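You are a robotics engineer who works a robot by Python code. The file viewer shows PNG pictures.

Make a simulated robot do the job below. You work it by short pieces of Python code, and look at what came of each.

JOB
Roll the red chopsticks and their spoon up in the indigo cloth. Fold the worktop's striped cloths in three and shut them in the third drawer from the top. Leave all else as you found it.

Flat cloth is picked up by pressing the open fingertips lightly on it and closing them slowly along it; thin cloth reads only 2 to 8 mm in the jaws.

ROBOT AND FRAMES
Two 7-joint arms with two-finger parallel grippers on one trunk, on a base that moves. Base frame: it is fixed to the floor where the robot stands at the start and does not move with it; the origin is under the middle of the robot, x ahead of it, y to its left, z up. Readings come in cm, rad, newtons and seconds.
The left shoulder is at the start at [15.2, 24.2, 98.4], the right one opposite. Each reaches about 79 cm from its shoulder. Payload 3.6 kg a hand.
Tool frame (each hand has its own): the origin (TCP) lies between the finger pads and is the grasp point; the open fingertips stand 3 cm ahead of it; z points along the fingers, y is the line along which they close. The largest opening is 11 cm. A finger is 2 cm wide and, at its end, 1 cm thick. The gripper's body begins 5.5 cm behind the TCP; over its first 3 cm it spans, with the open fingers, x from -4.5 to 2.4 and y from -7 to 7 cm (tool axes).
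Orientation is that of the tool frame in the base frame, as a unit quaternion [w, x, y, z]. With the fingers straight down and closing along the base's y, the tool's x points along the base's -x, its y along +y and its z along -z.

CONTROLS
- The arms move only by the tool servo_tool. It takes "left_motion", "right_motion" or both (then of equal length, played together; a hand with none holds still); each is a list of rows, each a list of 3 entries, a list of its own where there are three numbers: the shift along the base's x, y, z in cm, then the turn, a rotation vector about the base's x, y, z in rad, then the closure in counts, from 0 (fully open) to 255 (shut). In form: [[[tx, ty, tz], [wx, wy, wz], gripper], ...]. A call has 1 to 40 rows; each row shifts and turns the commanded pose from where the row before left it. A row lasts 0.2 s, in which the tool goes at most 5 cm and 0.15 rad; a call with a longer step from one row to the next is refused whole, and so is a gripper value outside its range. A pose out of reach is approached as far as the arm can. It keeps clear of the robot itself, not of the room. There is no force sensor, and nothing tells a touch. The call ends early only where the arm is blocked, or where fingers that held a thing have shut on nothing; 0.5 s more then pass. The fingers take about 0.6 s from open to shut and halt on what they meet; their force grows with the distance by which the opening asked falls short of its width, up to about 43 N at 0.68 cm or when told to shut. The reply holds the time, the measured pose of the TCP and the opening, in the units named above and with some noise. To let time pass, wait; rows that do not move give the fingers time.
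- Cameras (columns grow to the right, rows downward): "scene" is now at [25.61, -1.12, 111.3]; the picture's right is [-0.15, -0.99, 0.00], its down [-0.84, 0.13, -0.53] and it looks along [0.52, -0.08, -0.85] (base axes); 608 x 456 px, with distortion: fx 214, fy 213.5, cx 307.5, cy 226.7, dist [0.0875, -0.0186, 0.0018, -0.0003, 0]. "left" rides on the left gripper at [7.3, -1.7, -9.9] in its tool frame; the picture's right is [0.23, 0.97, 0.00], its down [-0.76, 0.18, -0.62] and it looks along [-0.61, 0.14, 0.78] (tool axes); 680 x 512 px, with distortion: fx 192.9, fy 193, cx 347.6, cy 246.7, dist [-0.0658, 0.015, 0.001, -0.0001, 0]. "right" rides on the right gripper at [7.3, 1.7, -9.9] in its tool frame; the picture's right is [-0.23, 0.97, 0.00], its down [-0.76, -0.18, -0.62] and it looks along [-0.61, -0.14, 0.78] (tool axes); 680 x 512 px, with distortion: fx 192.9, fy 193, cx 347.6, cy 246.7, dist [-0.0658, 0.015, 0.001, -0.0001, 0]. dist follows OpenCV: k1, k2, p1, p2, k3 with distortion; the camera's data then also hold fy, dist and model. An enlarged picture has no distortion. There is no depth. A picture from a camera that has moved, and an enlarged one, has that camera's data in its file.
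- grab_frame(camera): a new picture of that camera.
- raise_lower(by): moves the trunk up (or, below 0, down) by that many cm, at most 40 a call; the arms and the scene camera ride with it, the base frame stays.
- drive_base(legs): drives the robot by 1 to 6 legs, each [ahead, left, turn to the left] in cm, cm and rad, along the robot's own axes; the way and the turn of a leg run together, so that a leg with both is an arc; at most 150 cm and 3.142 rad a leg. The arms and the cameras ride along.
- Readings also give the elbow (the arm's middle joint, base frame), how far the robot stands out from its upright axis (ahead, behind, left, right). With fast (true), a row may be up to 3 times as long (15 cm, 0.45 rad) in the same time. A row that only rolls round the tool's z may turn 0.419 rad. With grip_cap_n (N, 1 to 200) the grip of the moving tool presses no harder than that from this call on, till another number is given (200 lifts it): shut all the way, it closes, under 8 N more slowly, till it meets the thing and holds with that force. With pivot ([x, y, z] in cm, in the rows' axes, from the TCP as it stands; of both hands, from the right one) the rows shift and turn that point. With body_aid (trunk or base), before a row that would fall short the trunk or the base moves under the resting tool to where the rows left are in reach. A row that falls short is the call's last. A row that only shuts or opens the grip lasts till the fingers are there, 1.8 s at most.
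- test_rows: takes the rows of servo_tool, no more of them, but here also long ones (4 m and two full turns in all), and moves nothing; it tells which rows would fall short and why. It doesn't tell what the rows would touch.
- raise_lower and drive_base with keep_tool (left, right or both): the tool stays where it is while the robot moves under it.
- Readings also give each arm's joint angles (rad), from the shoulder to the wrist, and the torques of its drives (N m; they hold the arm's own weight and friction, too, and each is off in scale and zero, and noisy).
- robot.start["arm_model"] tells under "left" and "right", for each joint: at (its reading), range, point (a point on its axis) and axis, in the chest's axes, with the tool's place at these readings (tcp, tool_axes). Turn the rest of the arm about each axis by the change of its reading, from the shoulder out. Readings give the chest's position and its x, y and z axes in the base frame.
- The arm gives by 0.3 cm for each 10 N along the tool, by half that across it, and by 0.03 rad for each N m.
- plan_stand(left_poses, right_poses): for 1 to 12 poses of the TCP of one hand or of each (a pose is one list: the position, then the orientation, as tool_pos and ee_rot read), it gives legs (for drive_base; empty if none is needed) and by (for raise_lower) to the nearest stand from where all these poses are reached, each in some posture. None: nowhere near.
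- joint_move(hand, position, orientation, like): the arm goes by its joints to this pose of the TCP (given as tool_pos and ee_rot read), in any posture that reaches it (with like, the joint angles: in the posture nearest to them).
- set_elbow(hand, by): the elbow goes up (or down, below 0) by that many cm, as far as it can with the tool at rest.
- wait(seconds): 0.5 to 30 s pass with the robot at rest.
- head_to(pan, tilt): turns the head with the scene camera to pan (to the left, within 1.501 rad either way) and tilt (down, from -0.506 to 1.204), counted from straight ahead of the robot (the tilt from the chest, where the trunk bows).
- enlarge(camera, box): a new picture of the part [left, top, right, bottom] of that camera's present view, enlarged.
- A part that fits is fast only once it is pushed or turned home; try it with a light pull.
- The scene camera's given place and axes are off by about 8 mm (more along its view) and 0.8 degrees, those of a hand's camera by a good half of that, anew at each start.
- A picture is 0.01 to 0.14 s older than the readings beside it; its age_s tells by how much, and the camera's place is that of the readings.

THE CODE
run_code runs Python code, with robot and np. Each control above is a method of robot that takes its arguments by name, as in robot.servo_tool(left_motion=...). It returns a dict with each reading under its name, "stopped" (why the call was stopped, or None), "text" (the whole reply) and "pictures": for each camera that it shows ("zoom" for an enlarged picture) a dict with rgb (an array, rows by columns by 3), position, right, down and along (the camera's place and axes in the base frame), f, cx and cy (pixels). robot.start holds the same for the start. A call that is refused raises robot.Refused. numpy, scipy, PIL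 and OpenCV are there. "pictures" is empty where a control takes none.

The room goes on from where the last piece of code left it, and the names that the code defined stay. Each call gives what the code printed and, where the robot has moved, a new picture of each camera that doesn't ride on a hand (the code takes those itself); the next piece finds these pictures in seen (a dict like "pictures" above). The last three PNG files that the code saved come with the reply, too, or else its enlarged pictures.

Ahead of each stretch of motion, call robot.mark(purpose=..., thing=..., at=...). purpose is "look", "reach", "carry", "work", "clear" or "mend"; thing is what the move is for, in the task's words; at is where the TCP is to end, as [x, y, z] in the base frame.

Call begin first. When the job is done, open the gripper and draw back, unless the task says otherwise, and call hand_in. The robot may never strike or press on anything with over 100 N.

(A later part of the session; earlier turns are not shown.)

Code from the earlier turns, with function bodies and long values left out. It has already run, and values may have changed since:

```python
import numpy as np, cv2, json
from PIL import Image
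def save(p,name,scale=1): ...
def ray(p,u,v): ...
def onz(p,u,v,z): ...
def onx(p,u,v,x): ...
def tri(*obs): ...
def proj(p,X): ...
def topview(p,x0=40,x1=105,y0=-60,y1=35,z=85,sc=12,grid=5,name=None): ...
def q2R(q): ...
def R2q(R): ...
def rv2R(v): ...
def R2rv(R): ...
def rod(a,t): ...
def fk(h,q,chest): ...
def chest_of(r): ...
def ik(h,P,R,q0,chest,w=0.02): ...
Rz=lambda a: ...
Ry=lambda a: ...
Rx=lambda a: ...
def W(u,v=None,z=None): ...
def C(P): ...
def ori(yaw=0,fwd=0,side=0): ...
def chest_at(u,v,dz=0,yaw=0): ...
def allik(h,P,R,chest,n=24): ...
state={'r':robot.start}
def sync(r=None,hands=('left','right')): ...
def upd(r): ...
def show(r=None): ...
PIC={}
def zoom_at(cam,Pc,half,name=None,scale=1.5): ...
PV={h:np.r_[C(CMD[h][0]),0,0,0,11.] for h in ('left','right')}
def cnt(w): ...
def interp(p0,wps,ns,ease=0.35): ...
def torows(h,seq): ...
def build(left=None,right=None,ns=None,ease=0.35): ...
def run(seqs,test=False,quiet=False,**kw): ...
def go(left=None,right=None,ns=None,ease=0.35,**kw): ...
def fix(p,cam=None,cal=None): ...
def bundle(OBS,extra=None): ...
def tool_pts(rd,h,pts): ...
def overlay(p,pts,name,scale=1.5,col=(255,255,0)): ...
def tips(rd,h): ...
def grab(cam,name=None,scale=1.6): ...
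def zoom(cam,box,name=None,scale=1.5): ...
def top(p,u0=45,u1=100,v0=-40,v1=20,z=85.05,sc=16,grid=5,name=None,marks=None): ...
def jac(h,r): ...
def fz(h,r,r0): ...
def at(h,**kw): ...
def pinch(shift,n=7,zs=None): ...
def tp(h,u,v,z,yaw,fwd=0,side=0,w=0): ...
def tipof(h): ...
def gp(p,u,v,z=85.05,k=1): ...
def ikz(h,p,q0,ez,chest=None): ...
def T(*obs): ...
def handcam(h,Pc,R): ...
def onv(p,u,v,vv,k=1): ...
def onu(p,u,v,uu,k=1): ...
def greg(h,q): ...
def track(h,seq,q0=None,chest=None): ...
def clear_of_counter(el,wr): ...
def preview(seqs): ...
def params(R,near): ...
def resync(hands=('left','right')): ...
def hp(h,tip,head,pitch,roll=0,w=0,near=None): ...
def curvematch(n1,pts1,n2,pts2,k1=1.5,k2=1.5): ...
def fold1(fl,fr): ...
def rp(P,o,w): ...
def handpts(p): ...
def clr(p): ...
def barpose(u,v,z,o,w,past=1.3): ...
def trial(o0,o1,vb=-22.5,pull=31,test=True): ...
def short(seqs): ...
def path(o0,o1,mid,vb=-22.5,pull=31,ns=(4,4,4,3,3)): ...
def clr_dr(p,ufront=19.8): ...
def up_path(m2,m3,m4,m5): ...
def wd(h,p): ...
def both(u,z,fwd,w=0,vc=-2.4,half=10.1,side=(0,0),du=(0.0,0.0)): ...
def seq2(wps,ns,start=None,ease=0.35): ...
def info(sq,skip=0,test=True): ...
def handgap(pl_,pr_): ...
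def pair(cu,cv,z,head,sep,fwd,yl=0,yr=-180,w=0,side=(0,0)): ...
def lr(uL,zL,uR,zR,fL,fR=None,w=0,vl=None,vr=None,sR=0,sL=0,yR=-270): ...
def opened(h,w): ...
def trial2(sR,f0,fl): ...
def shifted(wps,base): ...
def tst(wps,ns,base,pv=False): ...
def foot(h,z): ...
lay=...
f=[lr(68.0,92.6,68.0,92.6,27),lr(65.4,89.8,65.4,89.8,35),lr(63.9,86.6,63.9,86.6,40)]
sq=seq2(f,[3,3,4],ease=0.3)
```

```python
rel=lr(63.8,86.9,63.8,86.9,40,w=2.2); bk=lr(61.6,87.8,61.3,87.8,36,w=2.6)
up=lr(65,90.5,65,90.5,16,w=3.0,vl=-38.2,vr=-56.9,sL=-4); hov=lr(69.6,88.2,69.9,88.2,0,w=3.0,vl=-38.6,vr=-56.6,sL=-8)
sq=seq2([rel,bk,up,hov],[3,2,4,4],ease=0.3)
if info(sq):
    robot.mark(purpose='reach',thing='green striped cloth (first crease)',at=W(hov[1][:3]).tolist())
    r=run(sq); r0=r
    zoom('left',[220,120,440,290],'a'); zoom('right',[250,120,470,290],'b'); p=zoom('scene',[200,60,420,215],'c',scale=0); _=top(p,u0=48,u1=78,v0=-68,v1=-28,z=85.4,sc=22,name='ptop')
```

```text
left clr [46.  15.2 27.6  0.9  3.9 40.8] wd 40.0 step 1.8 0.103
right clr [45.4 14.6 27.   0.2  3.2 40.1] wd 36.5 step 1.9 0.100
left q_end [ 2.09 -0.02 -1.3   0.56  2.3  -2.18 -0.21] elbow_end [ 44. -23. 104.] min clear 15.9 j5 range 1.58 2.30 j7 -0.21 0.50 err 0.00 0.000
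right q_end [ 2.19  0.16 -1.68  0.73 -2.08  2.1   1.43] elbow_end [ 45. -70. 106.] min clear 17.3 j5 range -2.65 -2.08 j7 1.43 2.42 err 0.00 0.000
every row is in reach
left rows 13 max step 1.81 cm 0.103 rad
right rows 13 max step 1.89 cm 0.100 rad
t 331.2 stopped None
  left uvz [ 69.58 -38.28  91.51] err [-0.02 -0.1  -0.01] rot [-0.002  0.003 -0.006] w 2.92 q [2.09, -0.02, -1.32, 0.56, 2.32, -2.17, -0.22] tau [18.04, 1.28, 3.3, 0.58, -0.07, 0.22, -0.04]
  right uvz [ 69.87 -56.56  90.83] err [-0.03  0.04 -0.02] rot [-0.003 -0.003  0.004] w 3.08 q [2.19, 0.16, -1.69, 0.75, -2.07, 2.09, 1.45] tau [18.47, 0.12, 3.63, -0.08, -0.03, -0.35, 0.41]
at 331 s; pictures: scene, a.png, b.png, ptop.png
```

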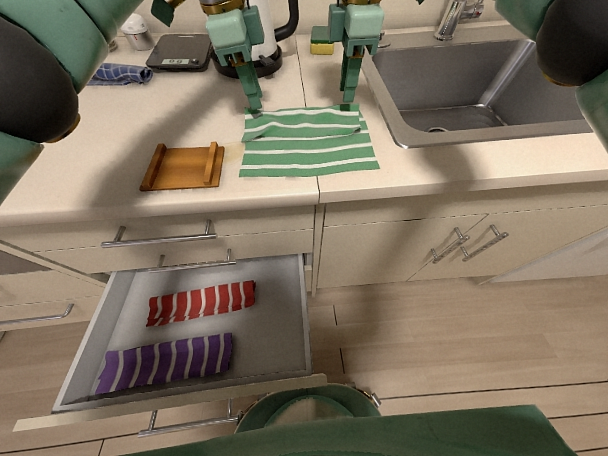

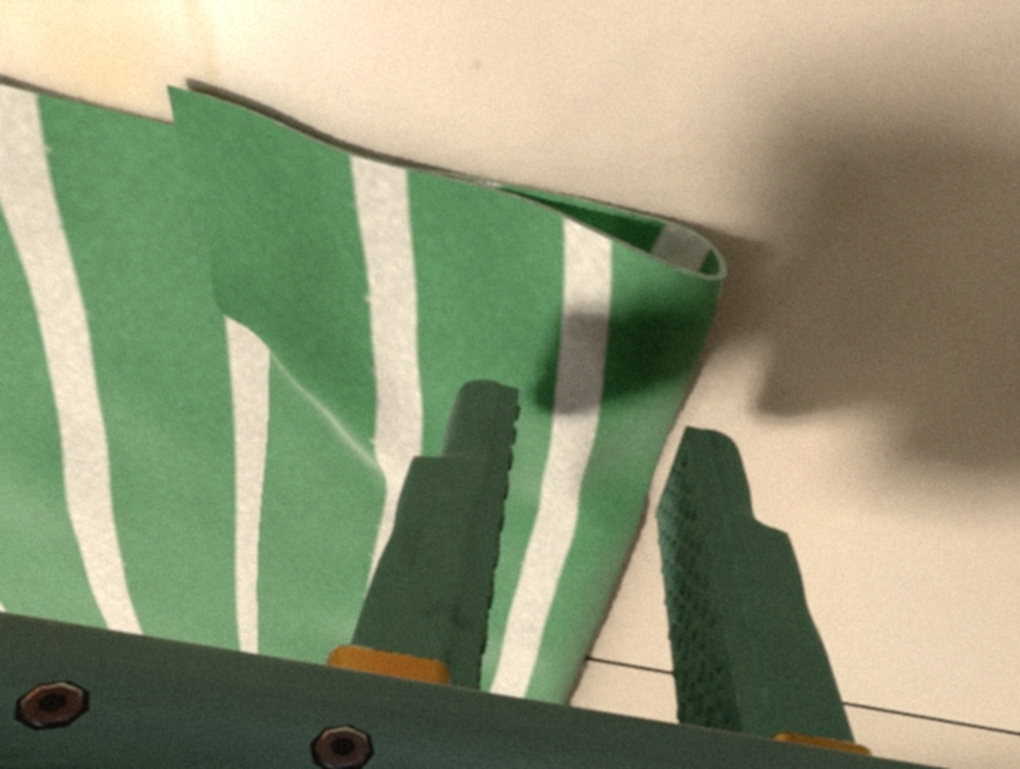

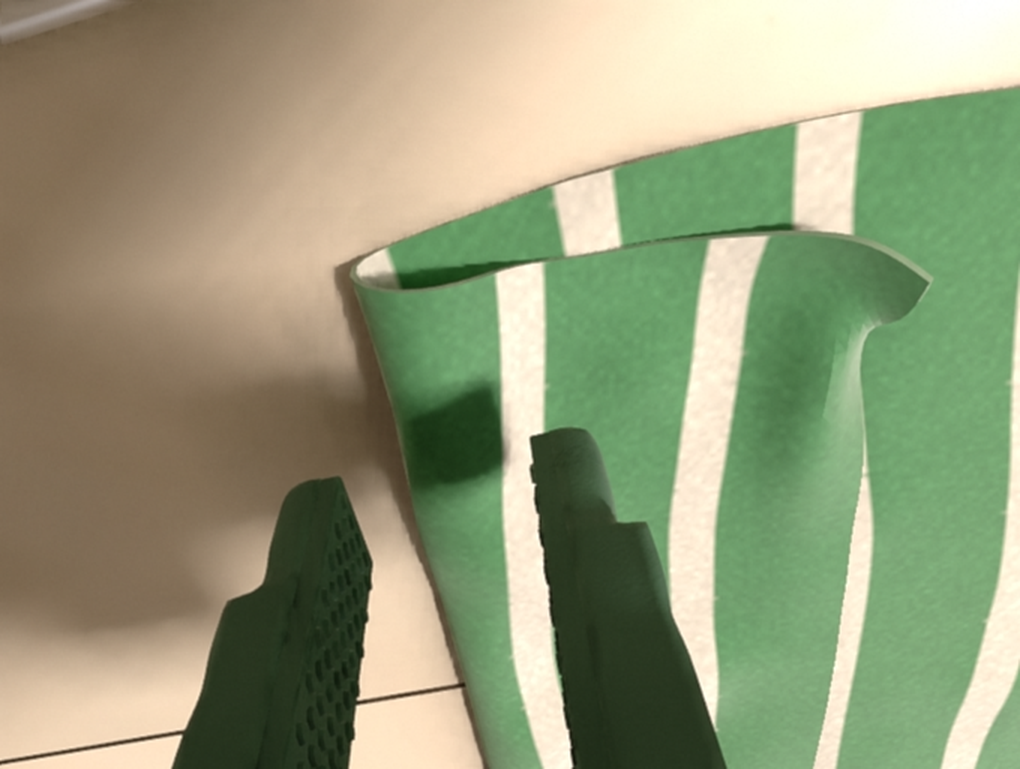

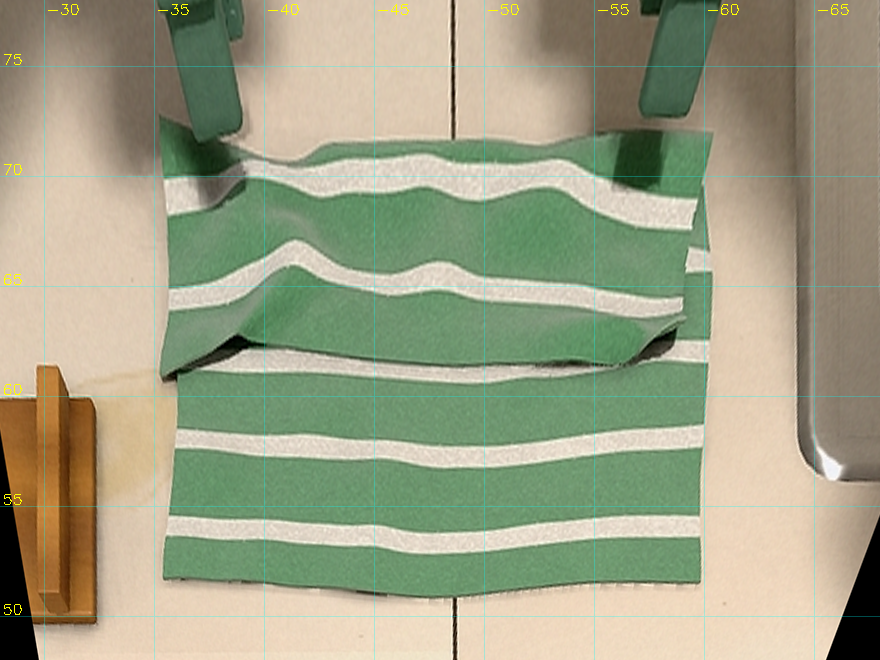

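```python
pa,pb=PIC['a'],PIC['b']
print('L',[gp(pa,*x,85.7,1.5).tolist() for x in[(724,275),(708,340),(680,402),(650,490),(590,650)]])
print('R',[gp(pb,*x,85.7,1.5).tolist() for x in[(352,272),(380,360),(405,460),(425,555),(465,685)]])
for h,n in(('left','a'),('right','b')):
    P,Q=foot(h,85.4); p=PIC[n]
    im=np.array(Image.fromarray(p['rgb']).resize((int(p['rgb'].shape[1]*1.5),int(p['rgb'].shape[0]*1.5)),Image.LANCZOS))
    for pts_,col in((P,(255,255,0)),(Q,(255,0,255))):
        for u,v in proj(fix(p),pts_): cv2.circle(im,(int((u+.5)*1.5-.5),int((v+.5)*1.5-.5)),4,col,-1)
    Image.fromarray(im).save('ov_'+h+'.png')
g=lr(69.8,85.15,69.9,85.0,-1,-3,w=3.0,vl=-38.6,vr=-56.3,sL=-8); info(seq2([g],[4]))
```

```text
L [[71.14, -35.91, 85.7], [71.29, -37.24, 85.7], [71.19, -38.75, 85.7], [71.24, -41.2, 85.7], [71.21, -47.21, 85.7]]
R [[70.72, -60.05, 85.7], [70.71, -58.39, 85.7], [70.83, -56.22, 85.7], [71.05, -53.81, 85.7], [71.11, -49.63, 85.7]]
left clr [54.7 23.  31.2  0.3  3.3 40.2] wd 59.3 step 1.0 0.005
right clr [54.4 22.8 30.8  0.   2.5 39.4] wd 58.2 step 1.0 0.016
left q_end [ 2.04 -0.02 -1.34  0.56  2.27 -2.11 -0.26] elbow_end [ 45. -23. 102.] min clear 16.7 j5 range 2.27 2.31 j7 -0.26 -0.23 err 0.00 0.000
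right q_end [ 2.13  0.11 -1.7   0.64 -2.06  2.09  1.4 ] elbow_end [ 45. -68. 104.] min clear 18.5 j5 range -2.06 -2.06 j7 1.40 1.43 err 0.00 0.000
every row is in reach
at 331 s; pictures: scene, ov_left.png, ov_right.png
```

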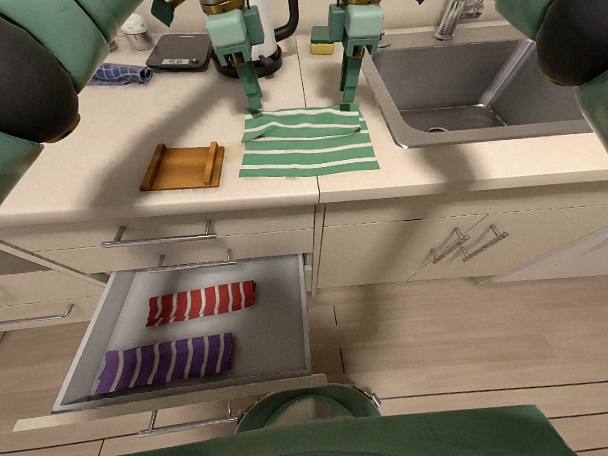

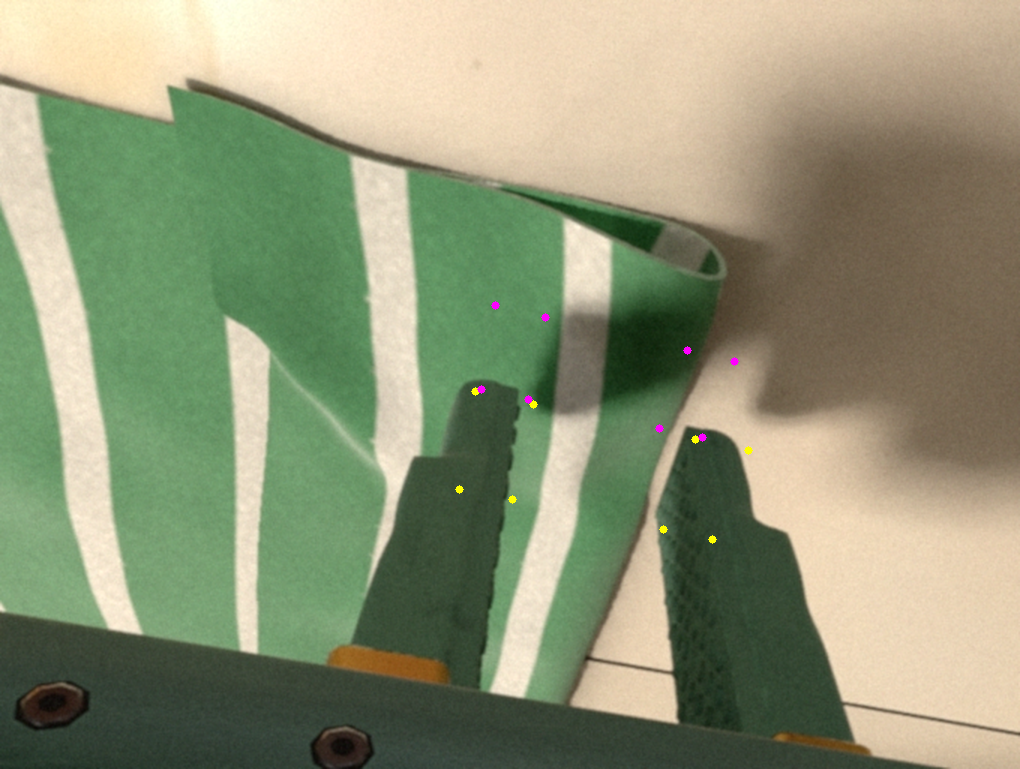

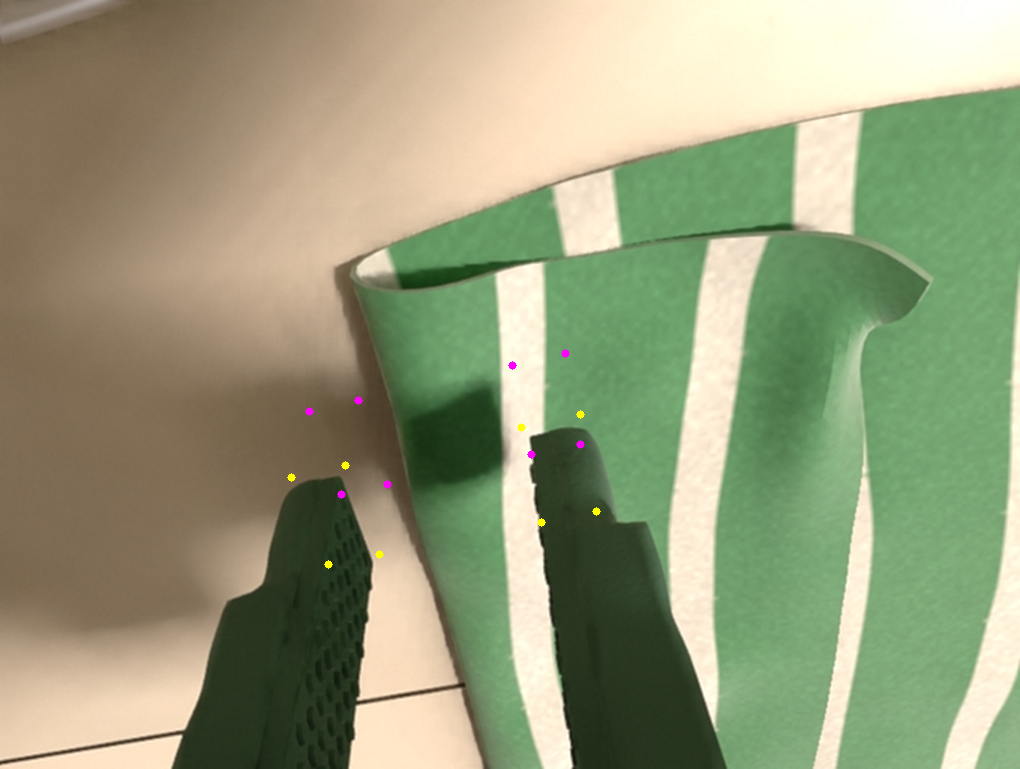

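```python
m_=lr(70.5,87.0,69.9,86.9,-0.5,-2,w=3.0,vl=-38.6,vr=-56.4,sL=-12)
g=lr(70.6,85.25,69.9,85.0,-1,-3,w=3.0,vl=-38.6,vr=-56.3,sL=-12)
sq=seq2([m_,g],[3,3],ease=0.3)
if info(sq):
    r=run(sq); print(fz('left',r,r0),fz('right',r,r0))
    zoom('left',[270,140,440,280],'a'); zoom('right',[270,140,440,280],'b')
```

```text
left clr [55.4 23.7 31.7  0.3  3.3 40.2] wd 59.4 step 0.7 0.032
right clr [54.4 22.8 30.8  0.   2.5 39.4] wd 58.2 step 0.8 0.014
left q_end [ 2.04 -0.03 -1.31  0.48  2.27 -2.07 -0.34] elbow_end [ 45. -23. 102.] min clear 16.7 j5 range 2.27 2.31 j7 -0.34 -0.25 err 0.00 0.000
right q_end [ 2.13  0.11 -1.7   0.64 -2.06  2.09  1.4 ] elbow_end [ 45. -68. 104.] min clear 18.5 j5 range -2.06 -2.06 j7 1.39 1.43 err 0.00 0.000
every row is in reach
left rows 6 max step 0.70 cm 0.032 rad
right rows 6 max step 0.76 cm 0.014 rad
t 332.7 stopped None
  left uvz [ 70.65 -38.    88.65] err [-0.01 -0.03  0.12] rot [ 0.002 -0.005 -0.001] w 2.9 q [2.04, -0.02, -1.3, 0.5, 2.26, -2.08, -0.33] tau [16.98, 0.08, 3.02, 0.72, 0.09, -0.08, -0.05]
  right uvz [ 70.09 -56.33  87.71] err [ 0.03 -0.03  0.06] rot [ 0.004 -0.002  0.004] w 3.08 q [2.13, 0.12, -1.7, 0.66, -2.05, 2.09, 1.4] tau [18.5, -0.62, 2.96, -0.43, 0.08, -0.29, 0.35]
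1.852977945532741 0.2842372081350897
at 333 s; pictures: scene, a.png, b.png
```

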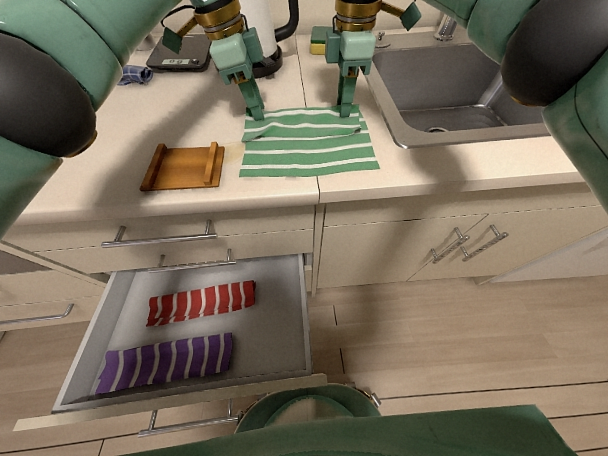

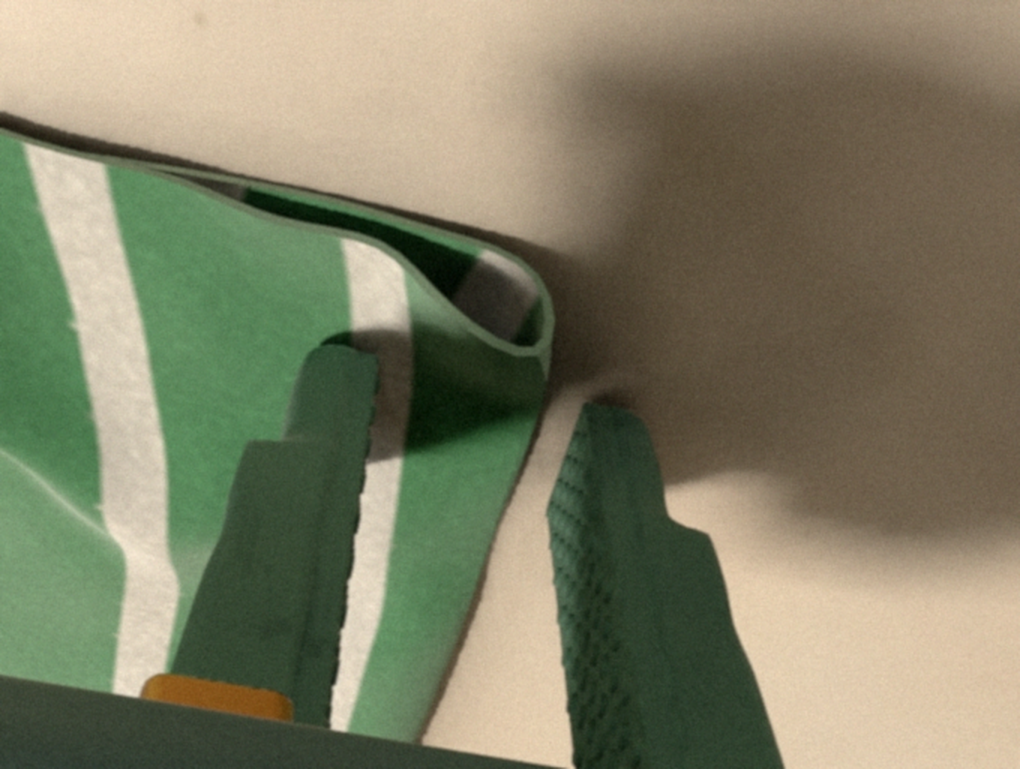

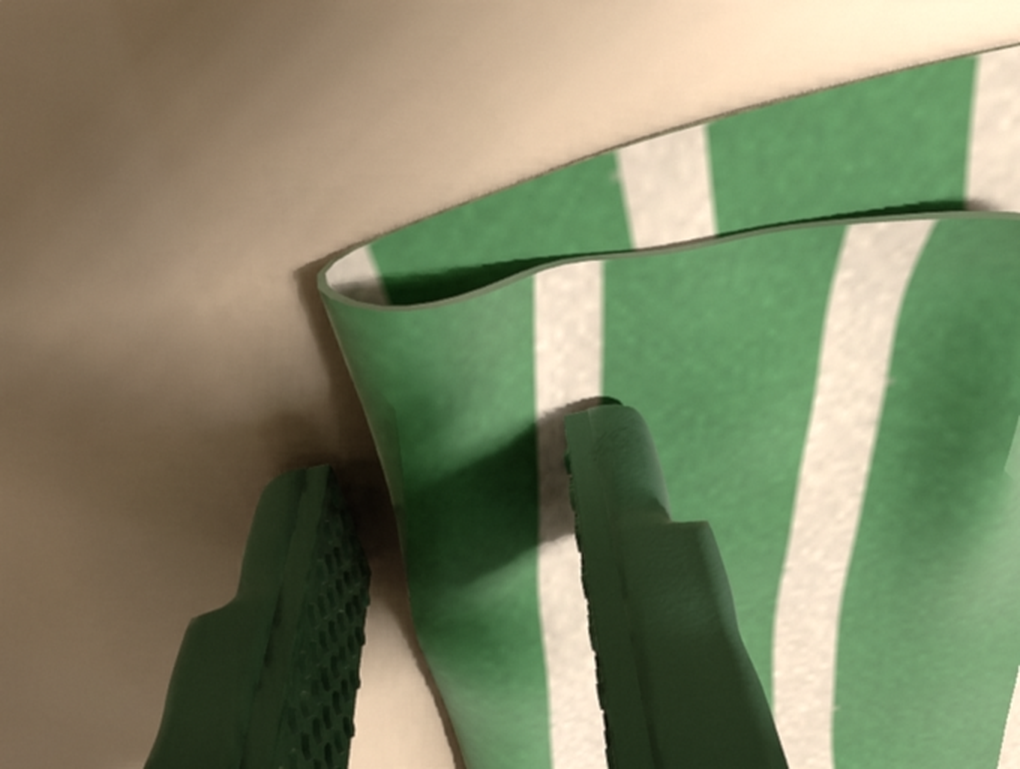

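```python
grab('left','a1');grab('right','a2');grab('scene','a3')
show()
for h in PV: print(h,PV[h].round(2),tipof(h) if True else None)
```

```text
t 332.7 stopped None
  left uvz [ 70.65 -38.    88.65] err [-0.01 -0.03  0.12] rot [ 0.002 -0.005 -0.001] w 2.9 q [2.04, -0.02, -1.3, 0.5, 2.26, -2.08, -0.33] tau [16.98, 0.08, 3.02, 0.72, 0.09, -0.08, -0.05]
  right uvz [ 70.09 -56.33  87.71] err [ 0.03 -0.03  0.06] rot [ 0.004 -0.002  0.004] w 3.08 q [2.13, 0.12, -1.7, 0.66, -2.05, 2.09, 1.4] tau [18.5, -0.62, 2.96, -0.43, 0.08, -0.29, 0.35]
left [ 70.65 -37.98  88.53 -90.    -1.   -12.     3.  ] [ 70.6  -38.6   85.25]
right [  70.06  -56.3    87.65 -270.     -3.      0.      3.  ] [ 69.9 -56.3  85. ]
at 333 s; pictures: a1.png, a2.png, a3.png
```

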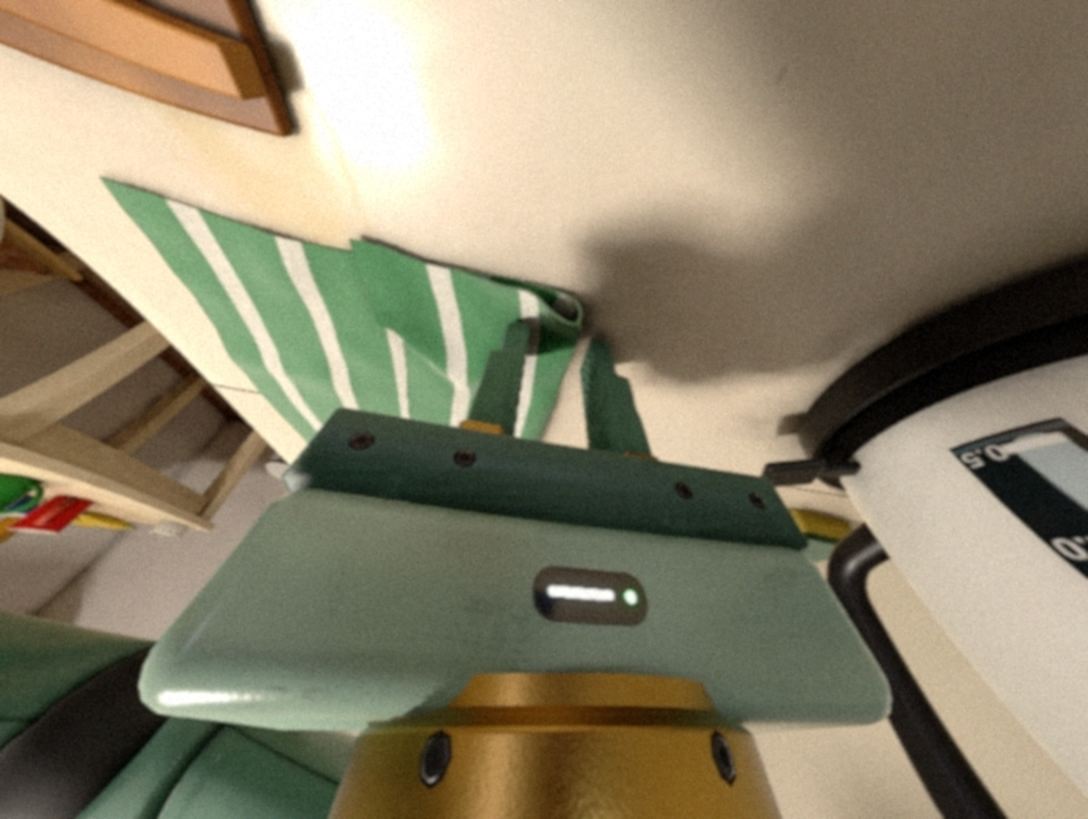

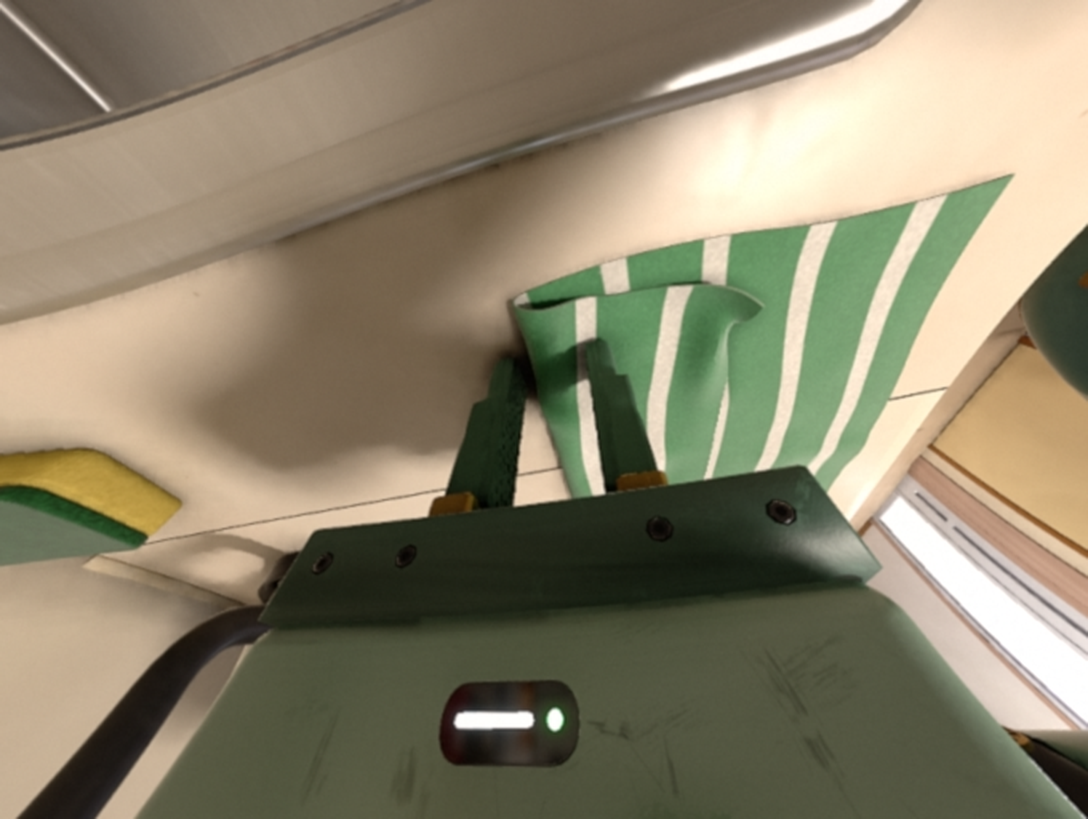

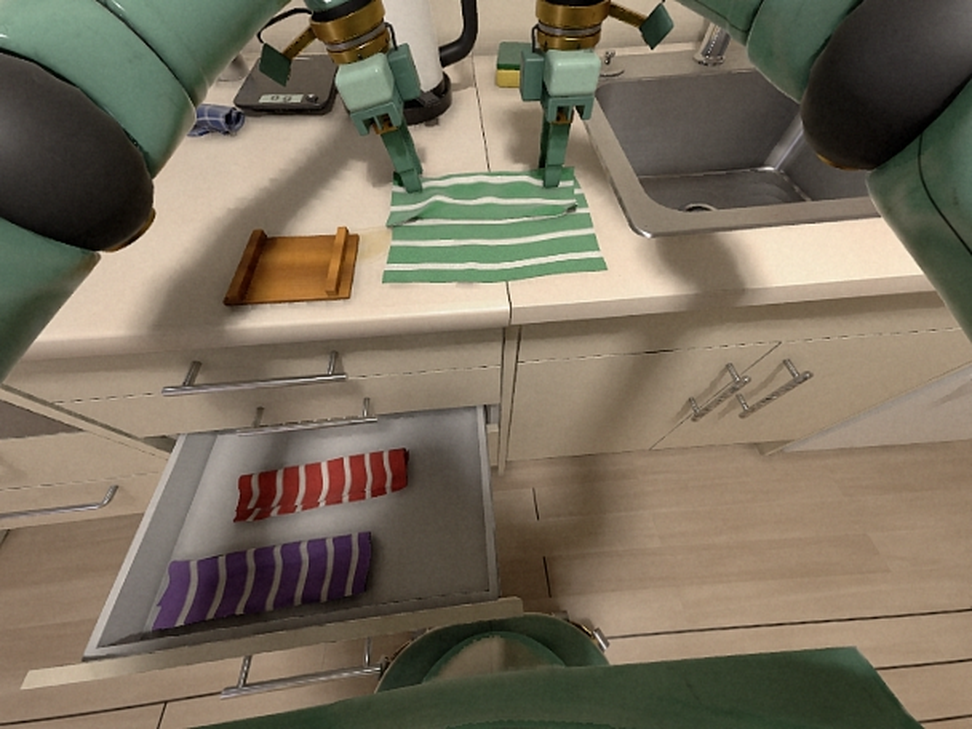

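```python
robot.mark(purpose='reach',thing='green striped cloth, its crease',at=W(69.3,-38,88.4).tolist())
pinch({'left':[-1.25,0],'right':[-1.25,0]},n=7,zs={'left':PV['left'][2]-0.15,'right':PV['right'][2]-0.3})
r=state['r'];print([fz(h,r,r0) for h in('left','right')])
grab('left','a1');grab('right','a2')
```

```text
left rows 8 max step 0.23 cm 0.000 rad
right rows 8 max step 0.35 cm 0.000 rad
t 334.6 stopped None
  left uvz [ 69.31 -38.08  88.66] err [-0.1  -0.1   0.28] rot [-0.004 -0.002 -0.003] w 0.32 q [2.01, 0.06, -1.3, 0.69, 2.28, -2.08, -0.23] tau [15.27, 1.84, 2.45, -0.05, -0.36, -0.51, -0.01]
  right uvz [ 68.75 -56.18  87.74] err [-0.06  0.12  0.39] rot [ 0.004 -0.004  0.001] w 0.22 q [2.14, 0.19, -1.68, 0.81, -2.06, 2.07, 1.5] tau [14.58, 1.39, 0.95, -0.31, -0.59, -0.19, 0.32]
[4.839791059061587, 7.664345162681346]
at 335 s; pictures: scene, a1.png, a2.png
```

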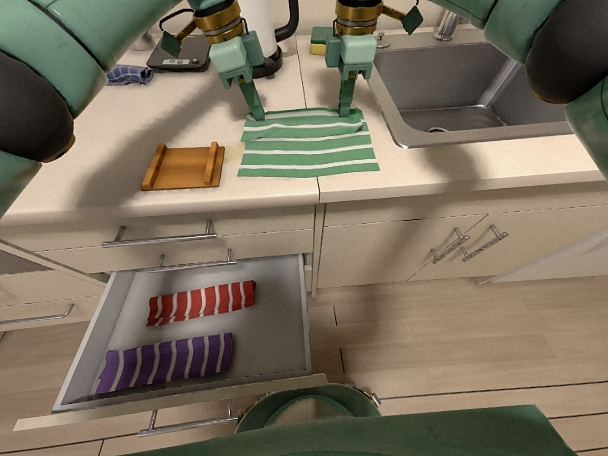

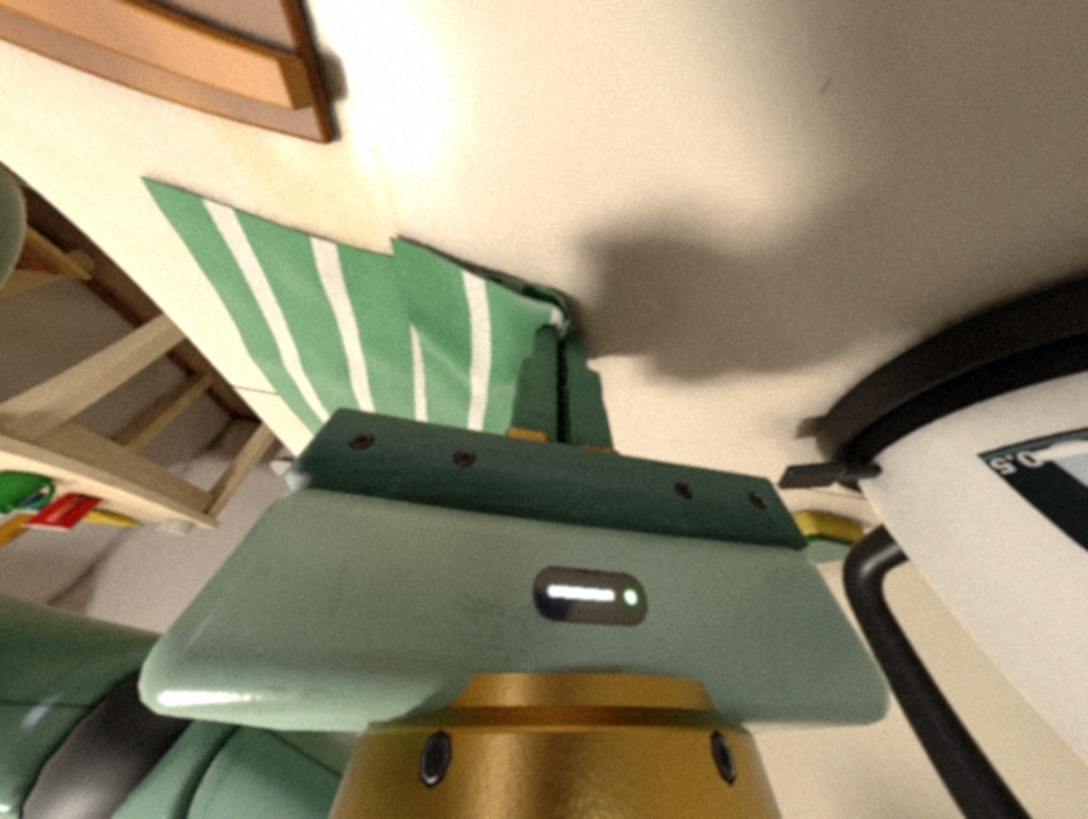

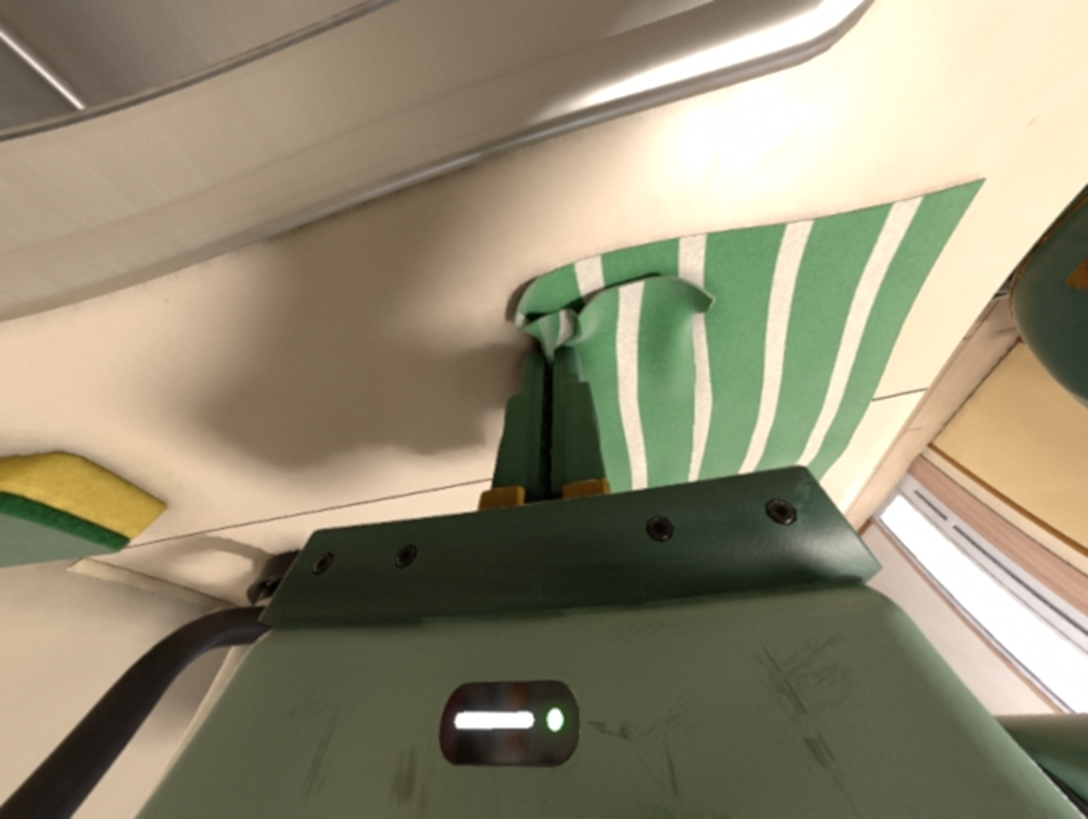

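```python
print(tipof('left'),tipof('right'))
vL,vR=-38.5,-56.3
wps=[lr(68.6,88.5,68.1,88.5,0,-1,sL=-12,sR=1),lr(66.5,93,66.2,93,4,3,sL=-11,sR=3),lr(62,99,62,99,10,9,sL=-10,sR=6),lr(55,104.5,55,104.5,15,15,sL=-10,sR=9),lr(49,107,49,107,16,16,sL=-10,sR=10)]
sq=seq2(wps,[3,3,4,4,4])
info(sq,0)
```

```text
[ 69.35 -38.6   85.1 ] [ 68.65 -56.3   84.7 ]
left clr [55.8 24.1 32.2  1.   4.  40.9] wd 44.3 step 2.4 0.028
right clr [54.8 23.1 31.2  0.2  3.2 40.1] wd 41.7 step 2.4 0.035
left q_end [ 2.57  0.43 -1.34  1.68  2.71 -2.13  0.51] elbow_end [ 37.  -9. 116.] min clear 16.3 j5 range 2.29 2.71 j7 -0.22 0.51 err 0.00 0.000
right q_end [ 2.51  0.65 -1.29  1.81 -1.96  2.23  2.06] elbow_end [ 36. -84. 113.] min clear 19.0 j5 range -2.06 -1.96 j7 1.50 2.06 err 0.00 0.000
every row is in reach
at 335 s; pictures: scene
```

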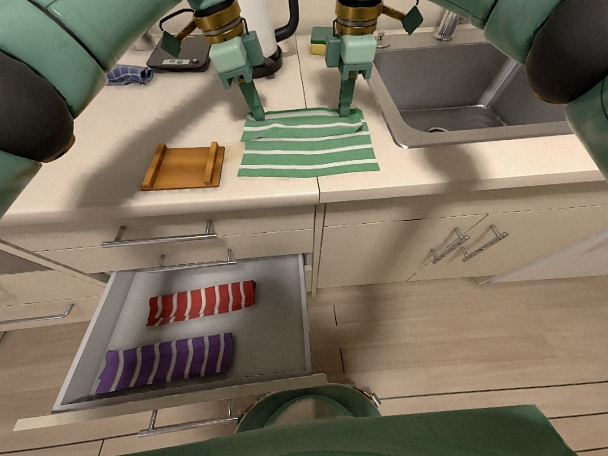

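```python
robot.mark(purpose='carry',thing='green striped cloth',at=W(48,-38,110).tolist())
run(sq)
grab('left','a1');grab('right','a2');grab('scene','a3')
```

```text
left rows 18 max step 2.42 cm 0.028 rad
right rows 18 max step 2.43 cm 0.035 rad
t 338.7 stopped None
  left uvz [ 48.23 -37.99 110.11] err [ 0.05 -0.01 -0.08] rot [-0.006  0.003  0.004] w 0.28 q [2.56, 0.44, -1.34, 1.69, 2.71, -2.13, 0.52] tau [12.36, 0.5, 4.95, -3.78, -0.31, -0.24, -0.08]
  right uvz [ 48.23 -56.85 109.53] err [ 0.05 -0.03  0.04] rot [ 0.005  0.006 -0.   ] w 0.22 q [2.52, 0.65, -1.3, 1.8, -1.95, 2.22, 2.06] tau [11.48, -1.71, 3.99, -2.18, -0.21, -0.39, 0.32]
at 340 s; pictures: scene, a1.png, a2.png, a3.png
```

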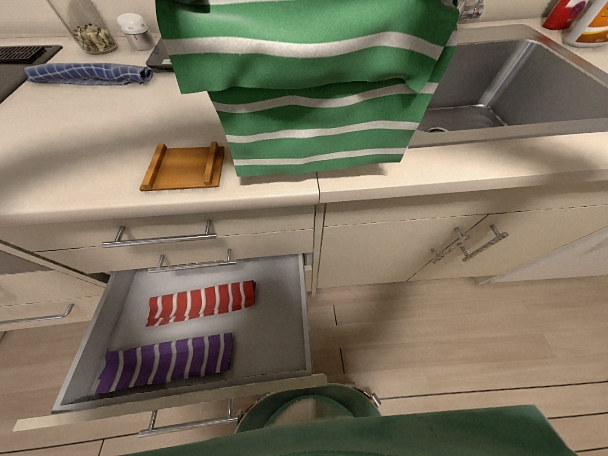

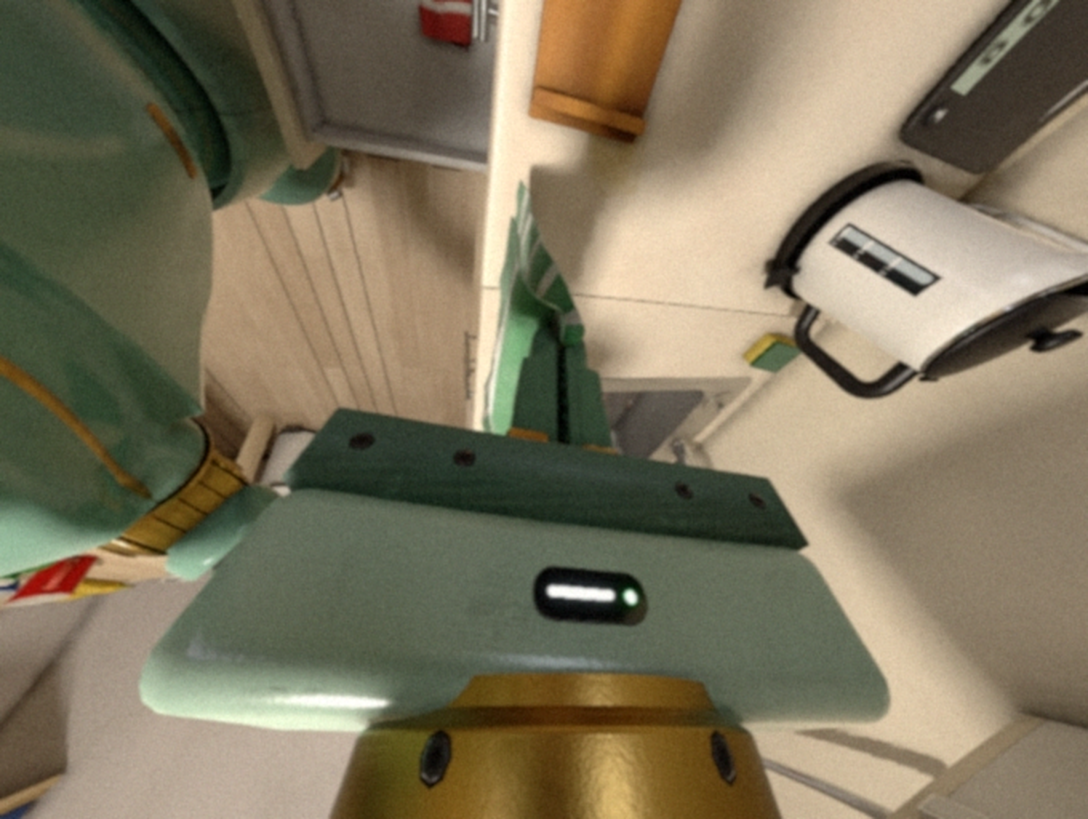

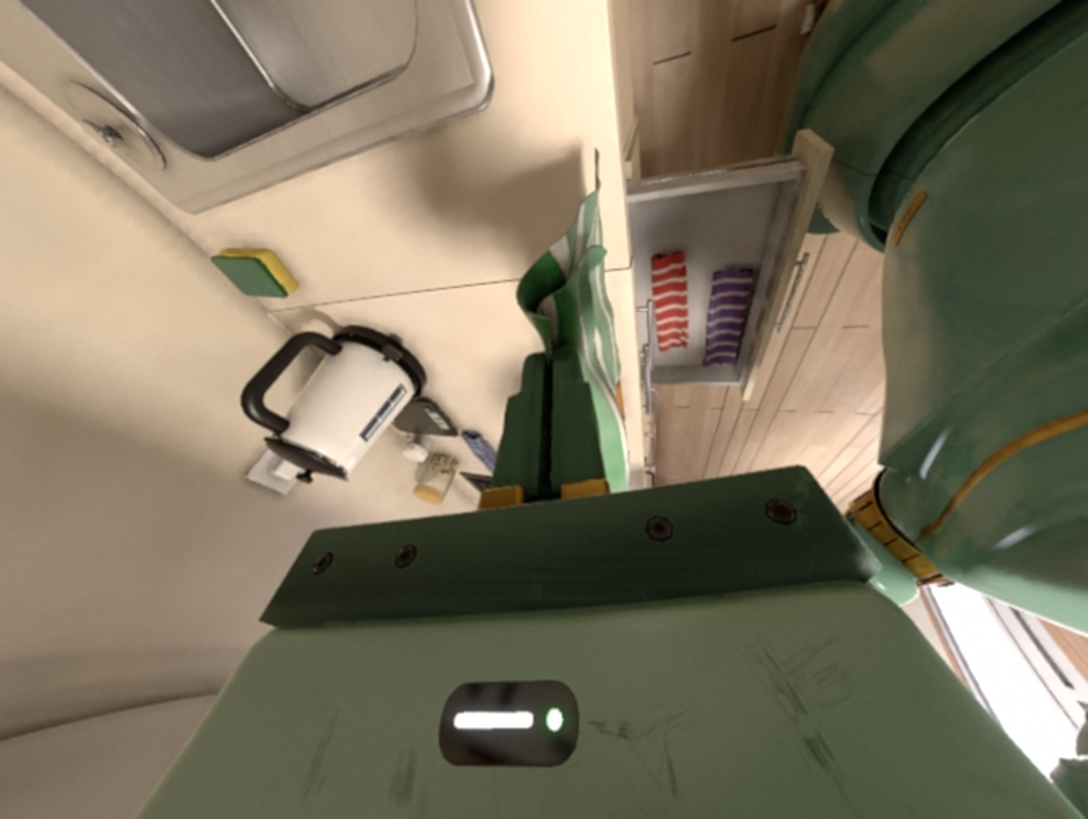

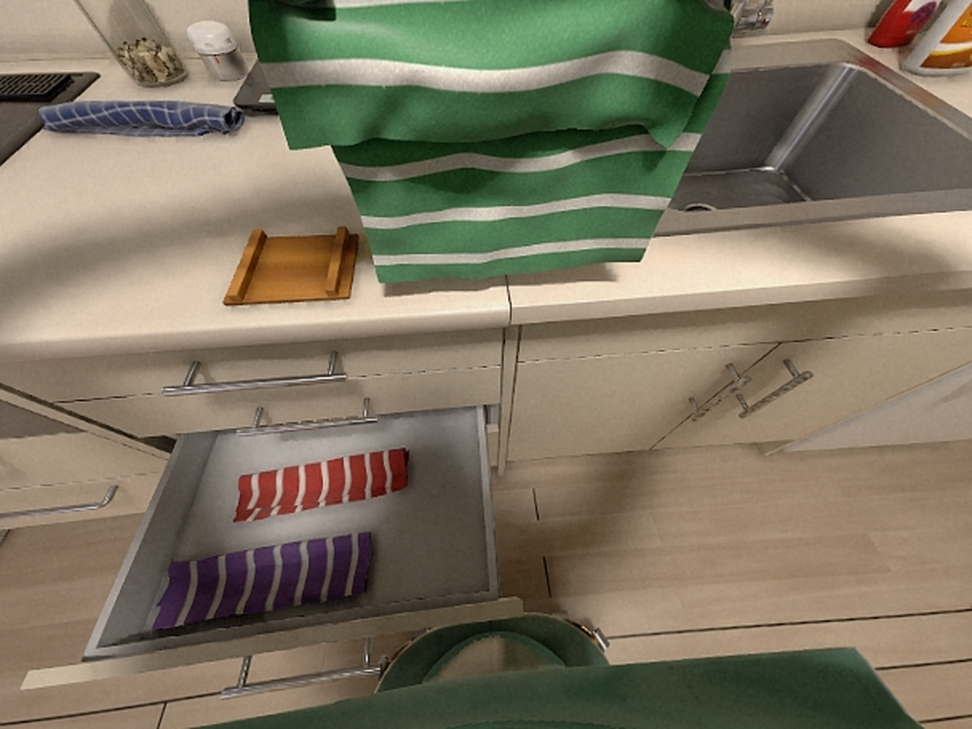

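```python
print('hem L',T(('a3',378,282,1.6),('a1',521,181,1.6)))
print('hem R',T(('a3',642,262,1.6),('a2',597,150,1.6)))
print('flap L',T(('a3',290,150,1.6),('a1',513,218,1.6)))
print('flap R',T(('a3',669,150,1.6),('a2',606,250,1.6)))
print(tipof('left'),tipof('right'))
r=state['r']
print({k:v for k,v in r.items() if k not in('pictures','text')})
```

```text
hem L (array([ 49.63, -36.09,  87.81]), [0.31, 0.31])
hem R (array([ 48.63, -61.02,  89.04]), [0.24, 0.24])
flap L (array([ 47.05, -34.8 , 100.76]), [0.1, 0.1])
flap R (array([ 47.12, -58.28,  99.72]), [0.08, 0.08])
[ 49.  -38.5 107. ] [ 49.  -56.3 107. ]
{'stopped': None, 'time_s': 338.7, 'left_tool_pos': [53.73, -29.71, 110.11], 'left_ee_rot': [0.157, 0.646, 0.745, 0.047], 'left_gripper_width': 0.28, 'left_joint angles': [2.562, 0.435, -1.335, 1.688, 2.709, -2.128, 0.518], 'left_joint torques': [12.36, 0.5, 4.95, -3.78, -0.31, -0.24, -0.08], 'left_elbow': [38.33, -2.78, 116.12], 'right_tool_pos': [56.77, -48.33, 109.53], 'right_ee_rot': [-0.161, 0.759, -0.63, 0.02], 'right_gripper_width': 0.22, 'right_joint angles': [2.524, 0.651, -1.295, 1.805, -1.946, 2.224, 2.059], 'right_joint torques': [11.48, -1.71, 3.99, -2.18, -0.21, -0.39, 0.32], 'right_elbow': [49.2, -77.6, 113.59], "left joints allow a turn about the tool's z of": [3.84, -2.793], "right joints allow a turn about the tool's z of": [1.222, -5.061], 'trunk travel left (down, up)': [-10.6, 65.7], 'robot x, y, heading': [5.67, -43.6, 0.17], 'stands out': [54.0, 31.0, 42.0, 48.0], 'chest position': [19.01, -41.32, 99.25], 'chest axes': [[0.9154, 0.1564, -0.3709], [-0.1684, 0.9857, 0.0], [0.3656, 0.0625, 0.9287]], 'head pan, tilt': [-0.099, 1.002]}
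at 340 s; pictures: none, as the robot has not moved
```

```python
B0=np.array([-1.44,-43.94])
vL,vR=-20.9,-38.7
def G(u,z,f,dz=1.2,w=0): return lr(u,z+dz,u,z,f,sL=-10,sR=10,w=w)
fold=[G(41,95,10),G(37,80,0),G(33,70,-3),G(29,63.5,-4),G(32,62,-2),G(35.5,59.5,3),G(38,56,6),G(35,52,10,.8),G(31.5,46.8,4,.6)]
for bv in(-31,-34,-37):
    print(bv,tst(fold,[5,5,4,3,2,2,2,2,3],(-5.5,bv)))
```

```text
-31 right hand would fall short: row 25 (row 25: joint 5, 7 at its end (1 is at the shoulder); short by 0.8 cm and 0.017 rad
-34 right hand would fall short: row 25 (row 25: joint 5, 7 at its end (1 is at the shoulder); short by 0.8 cm and 0.017 rad
-37 right hand would fall short: row 25 (row 25: joint 5, 7 at its end (1 is at the shoulder); short by 0.7 cm and 0.017 rad
at 341 s; pictures: scene
```

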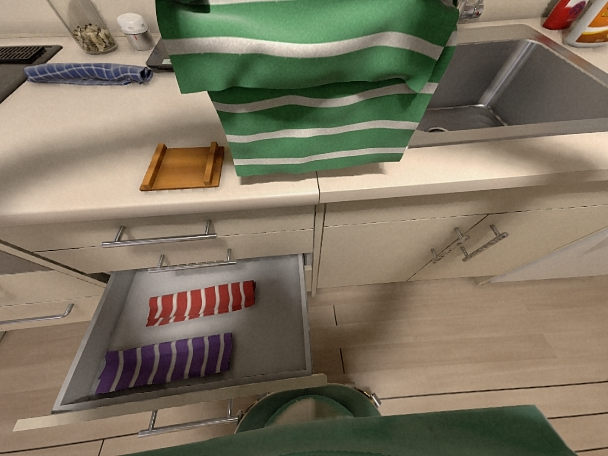

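```python
def G(u,z,f,dz=1.2,w=0,sR=10,fR=None,yR=-270): return lr(u,z+dz,u,z,f,fR,sL=-10,sR=sR,w=w,yR=yR)
def mk(sR,f7,f8,f9):
    return [G(41,95,10),G(37,80,0,sR=sR),G(33,70,-3,sR=sR),G(29,63.5,-4,sR=sR),G(32,62,-2,sR=sR),G(35.5,59.5,3,sR=sR),G(38,56,f7,sR=sR),G(35,52,f8,.8,sR=sR),G(31.5,46.8,f9,.6,sR=sR)]
ns=[5,5,4,3,2,2,2,2,3]
for bv in(-31,-35):
  for sR in(5,10,16):
    for fs in[(6,6,2),(5,3,0)]:
        print(bv,sR,fs,tst(mk(sR,*fs),ns,(-5.5,bv)))
for p_ in mk(10,5,3,0): print(p_[0][:3].round(1),clr_dr(p_[0]),clr_dr(p_[1]))
print(robot.start['arm_model']['right'].keys() if isinstance(robot.start['arm_model']['right'],dict) else robot.start['arm_model']['right'])
```

```text
-31 5 (6, 6, 2) every row is in reach
-31 5 (5, 3, 0) every row is in reach
-31 10 (6, 6, 2) every row is in reach
-31 10 (5, 3, 0) every row is in reach
-31 16 (6, 6, 2) every row is in reach
-31 16 (5, 3, 0) every row is in reach
-35 5 (6, 6, 2) every row is in reach
-35 5 (5, 3, 0) every row is in reach
-35 10 (6, 6, 2) every row is in reach
-35 10 (5, 3, 0) every row is in reach
-35 16 (6, 6, 2) every row is in reach
-35 16 (5, 3, 0) every row is in reach
[ 40.5 -20.4  99.5] [44.9 21.6 34.6 12.7 16.3 51.1] [43.2 19.7 32.7 11.  14.7 49.2]
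[ 37.  -20.4  84.5] [29.8 10.  20.8  5.6  9.2 36.3] [28.2  8.9 19.1  4.2  7.8 34.4]
[ 33.2 -20.4  74.5] [19.2  6.7 15.   6.6  8.8 26.2] [17.6  5.7 13.9  6.5  8.7 24.3]
[ 29.2 -20.4  68. ] [11.6  8.9 14.  10.3 12.3 19.7] [10.1  8.8 12.6 10.8 12.3 17.8]
[ 32.1 -20.4  66.5] [12.4  6.3 11.3  8.2  9.9 18.2] [11.2  6.2  9.8  9.   9.9 16.3]
[ 35.3 -20.4  64. ] [14.   3.9  8.2  7.2  7.3 15.7] [13.2  4.   6.6  8.2  7.3 13.8]
[ 37.7 -20.4  60.5] [13.   2.3  4.3  6.6  5.1 12.2] [11.6  3.4  2.6  6.7  5.1 10.3]
[ 34.8 -20.4  56.1] [8.1 7.  4.1 9.2 7.8 7.8] [7.1 7.  4.2 9.8 7.8 6.3]
[ 31.5 -20.4  50.7] [ 2.8  9.5  7.2 13.8 10.9  2.5] [ 2.6  9.8  7.2 14.6 10.9  1.2]
dict_keys(['at', 'range', 'point', 'axis', 'slides', 'tcp', 'tool_axes'])
at 341 s; pictures: scene
```

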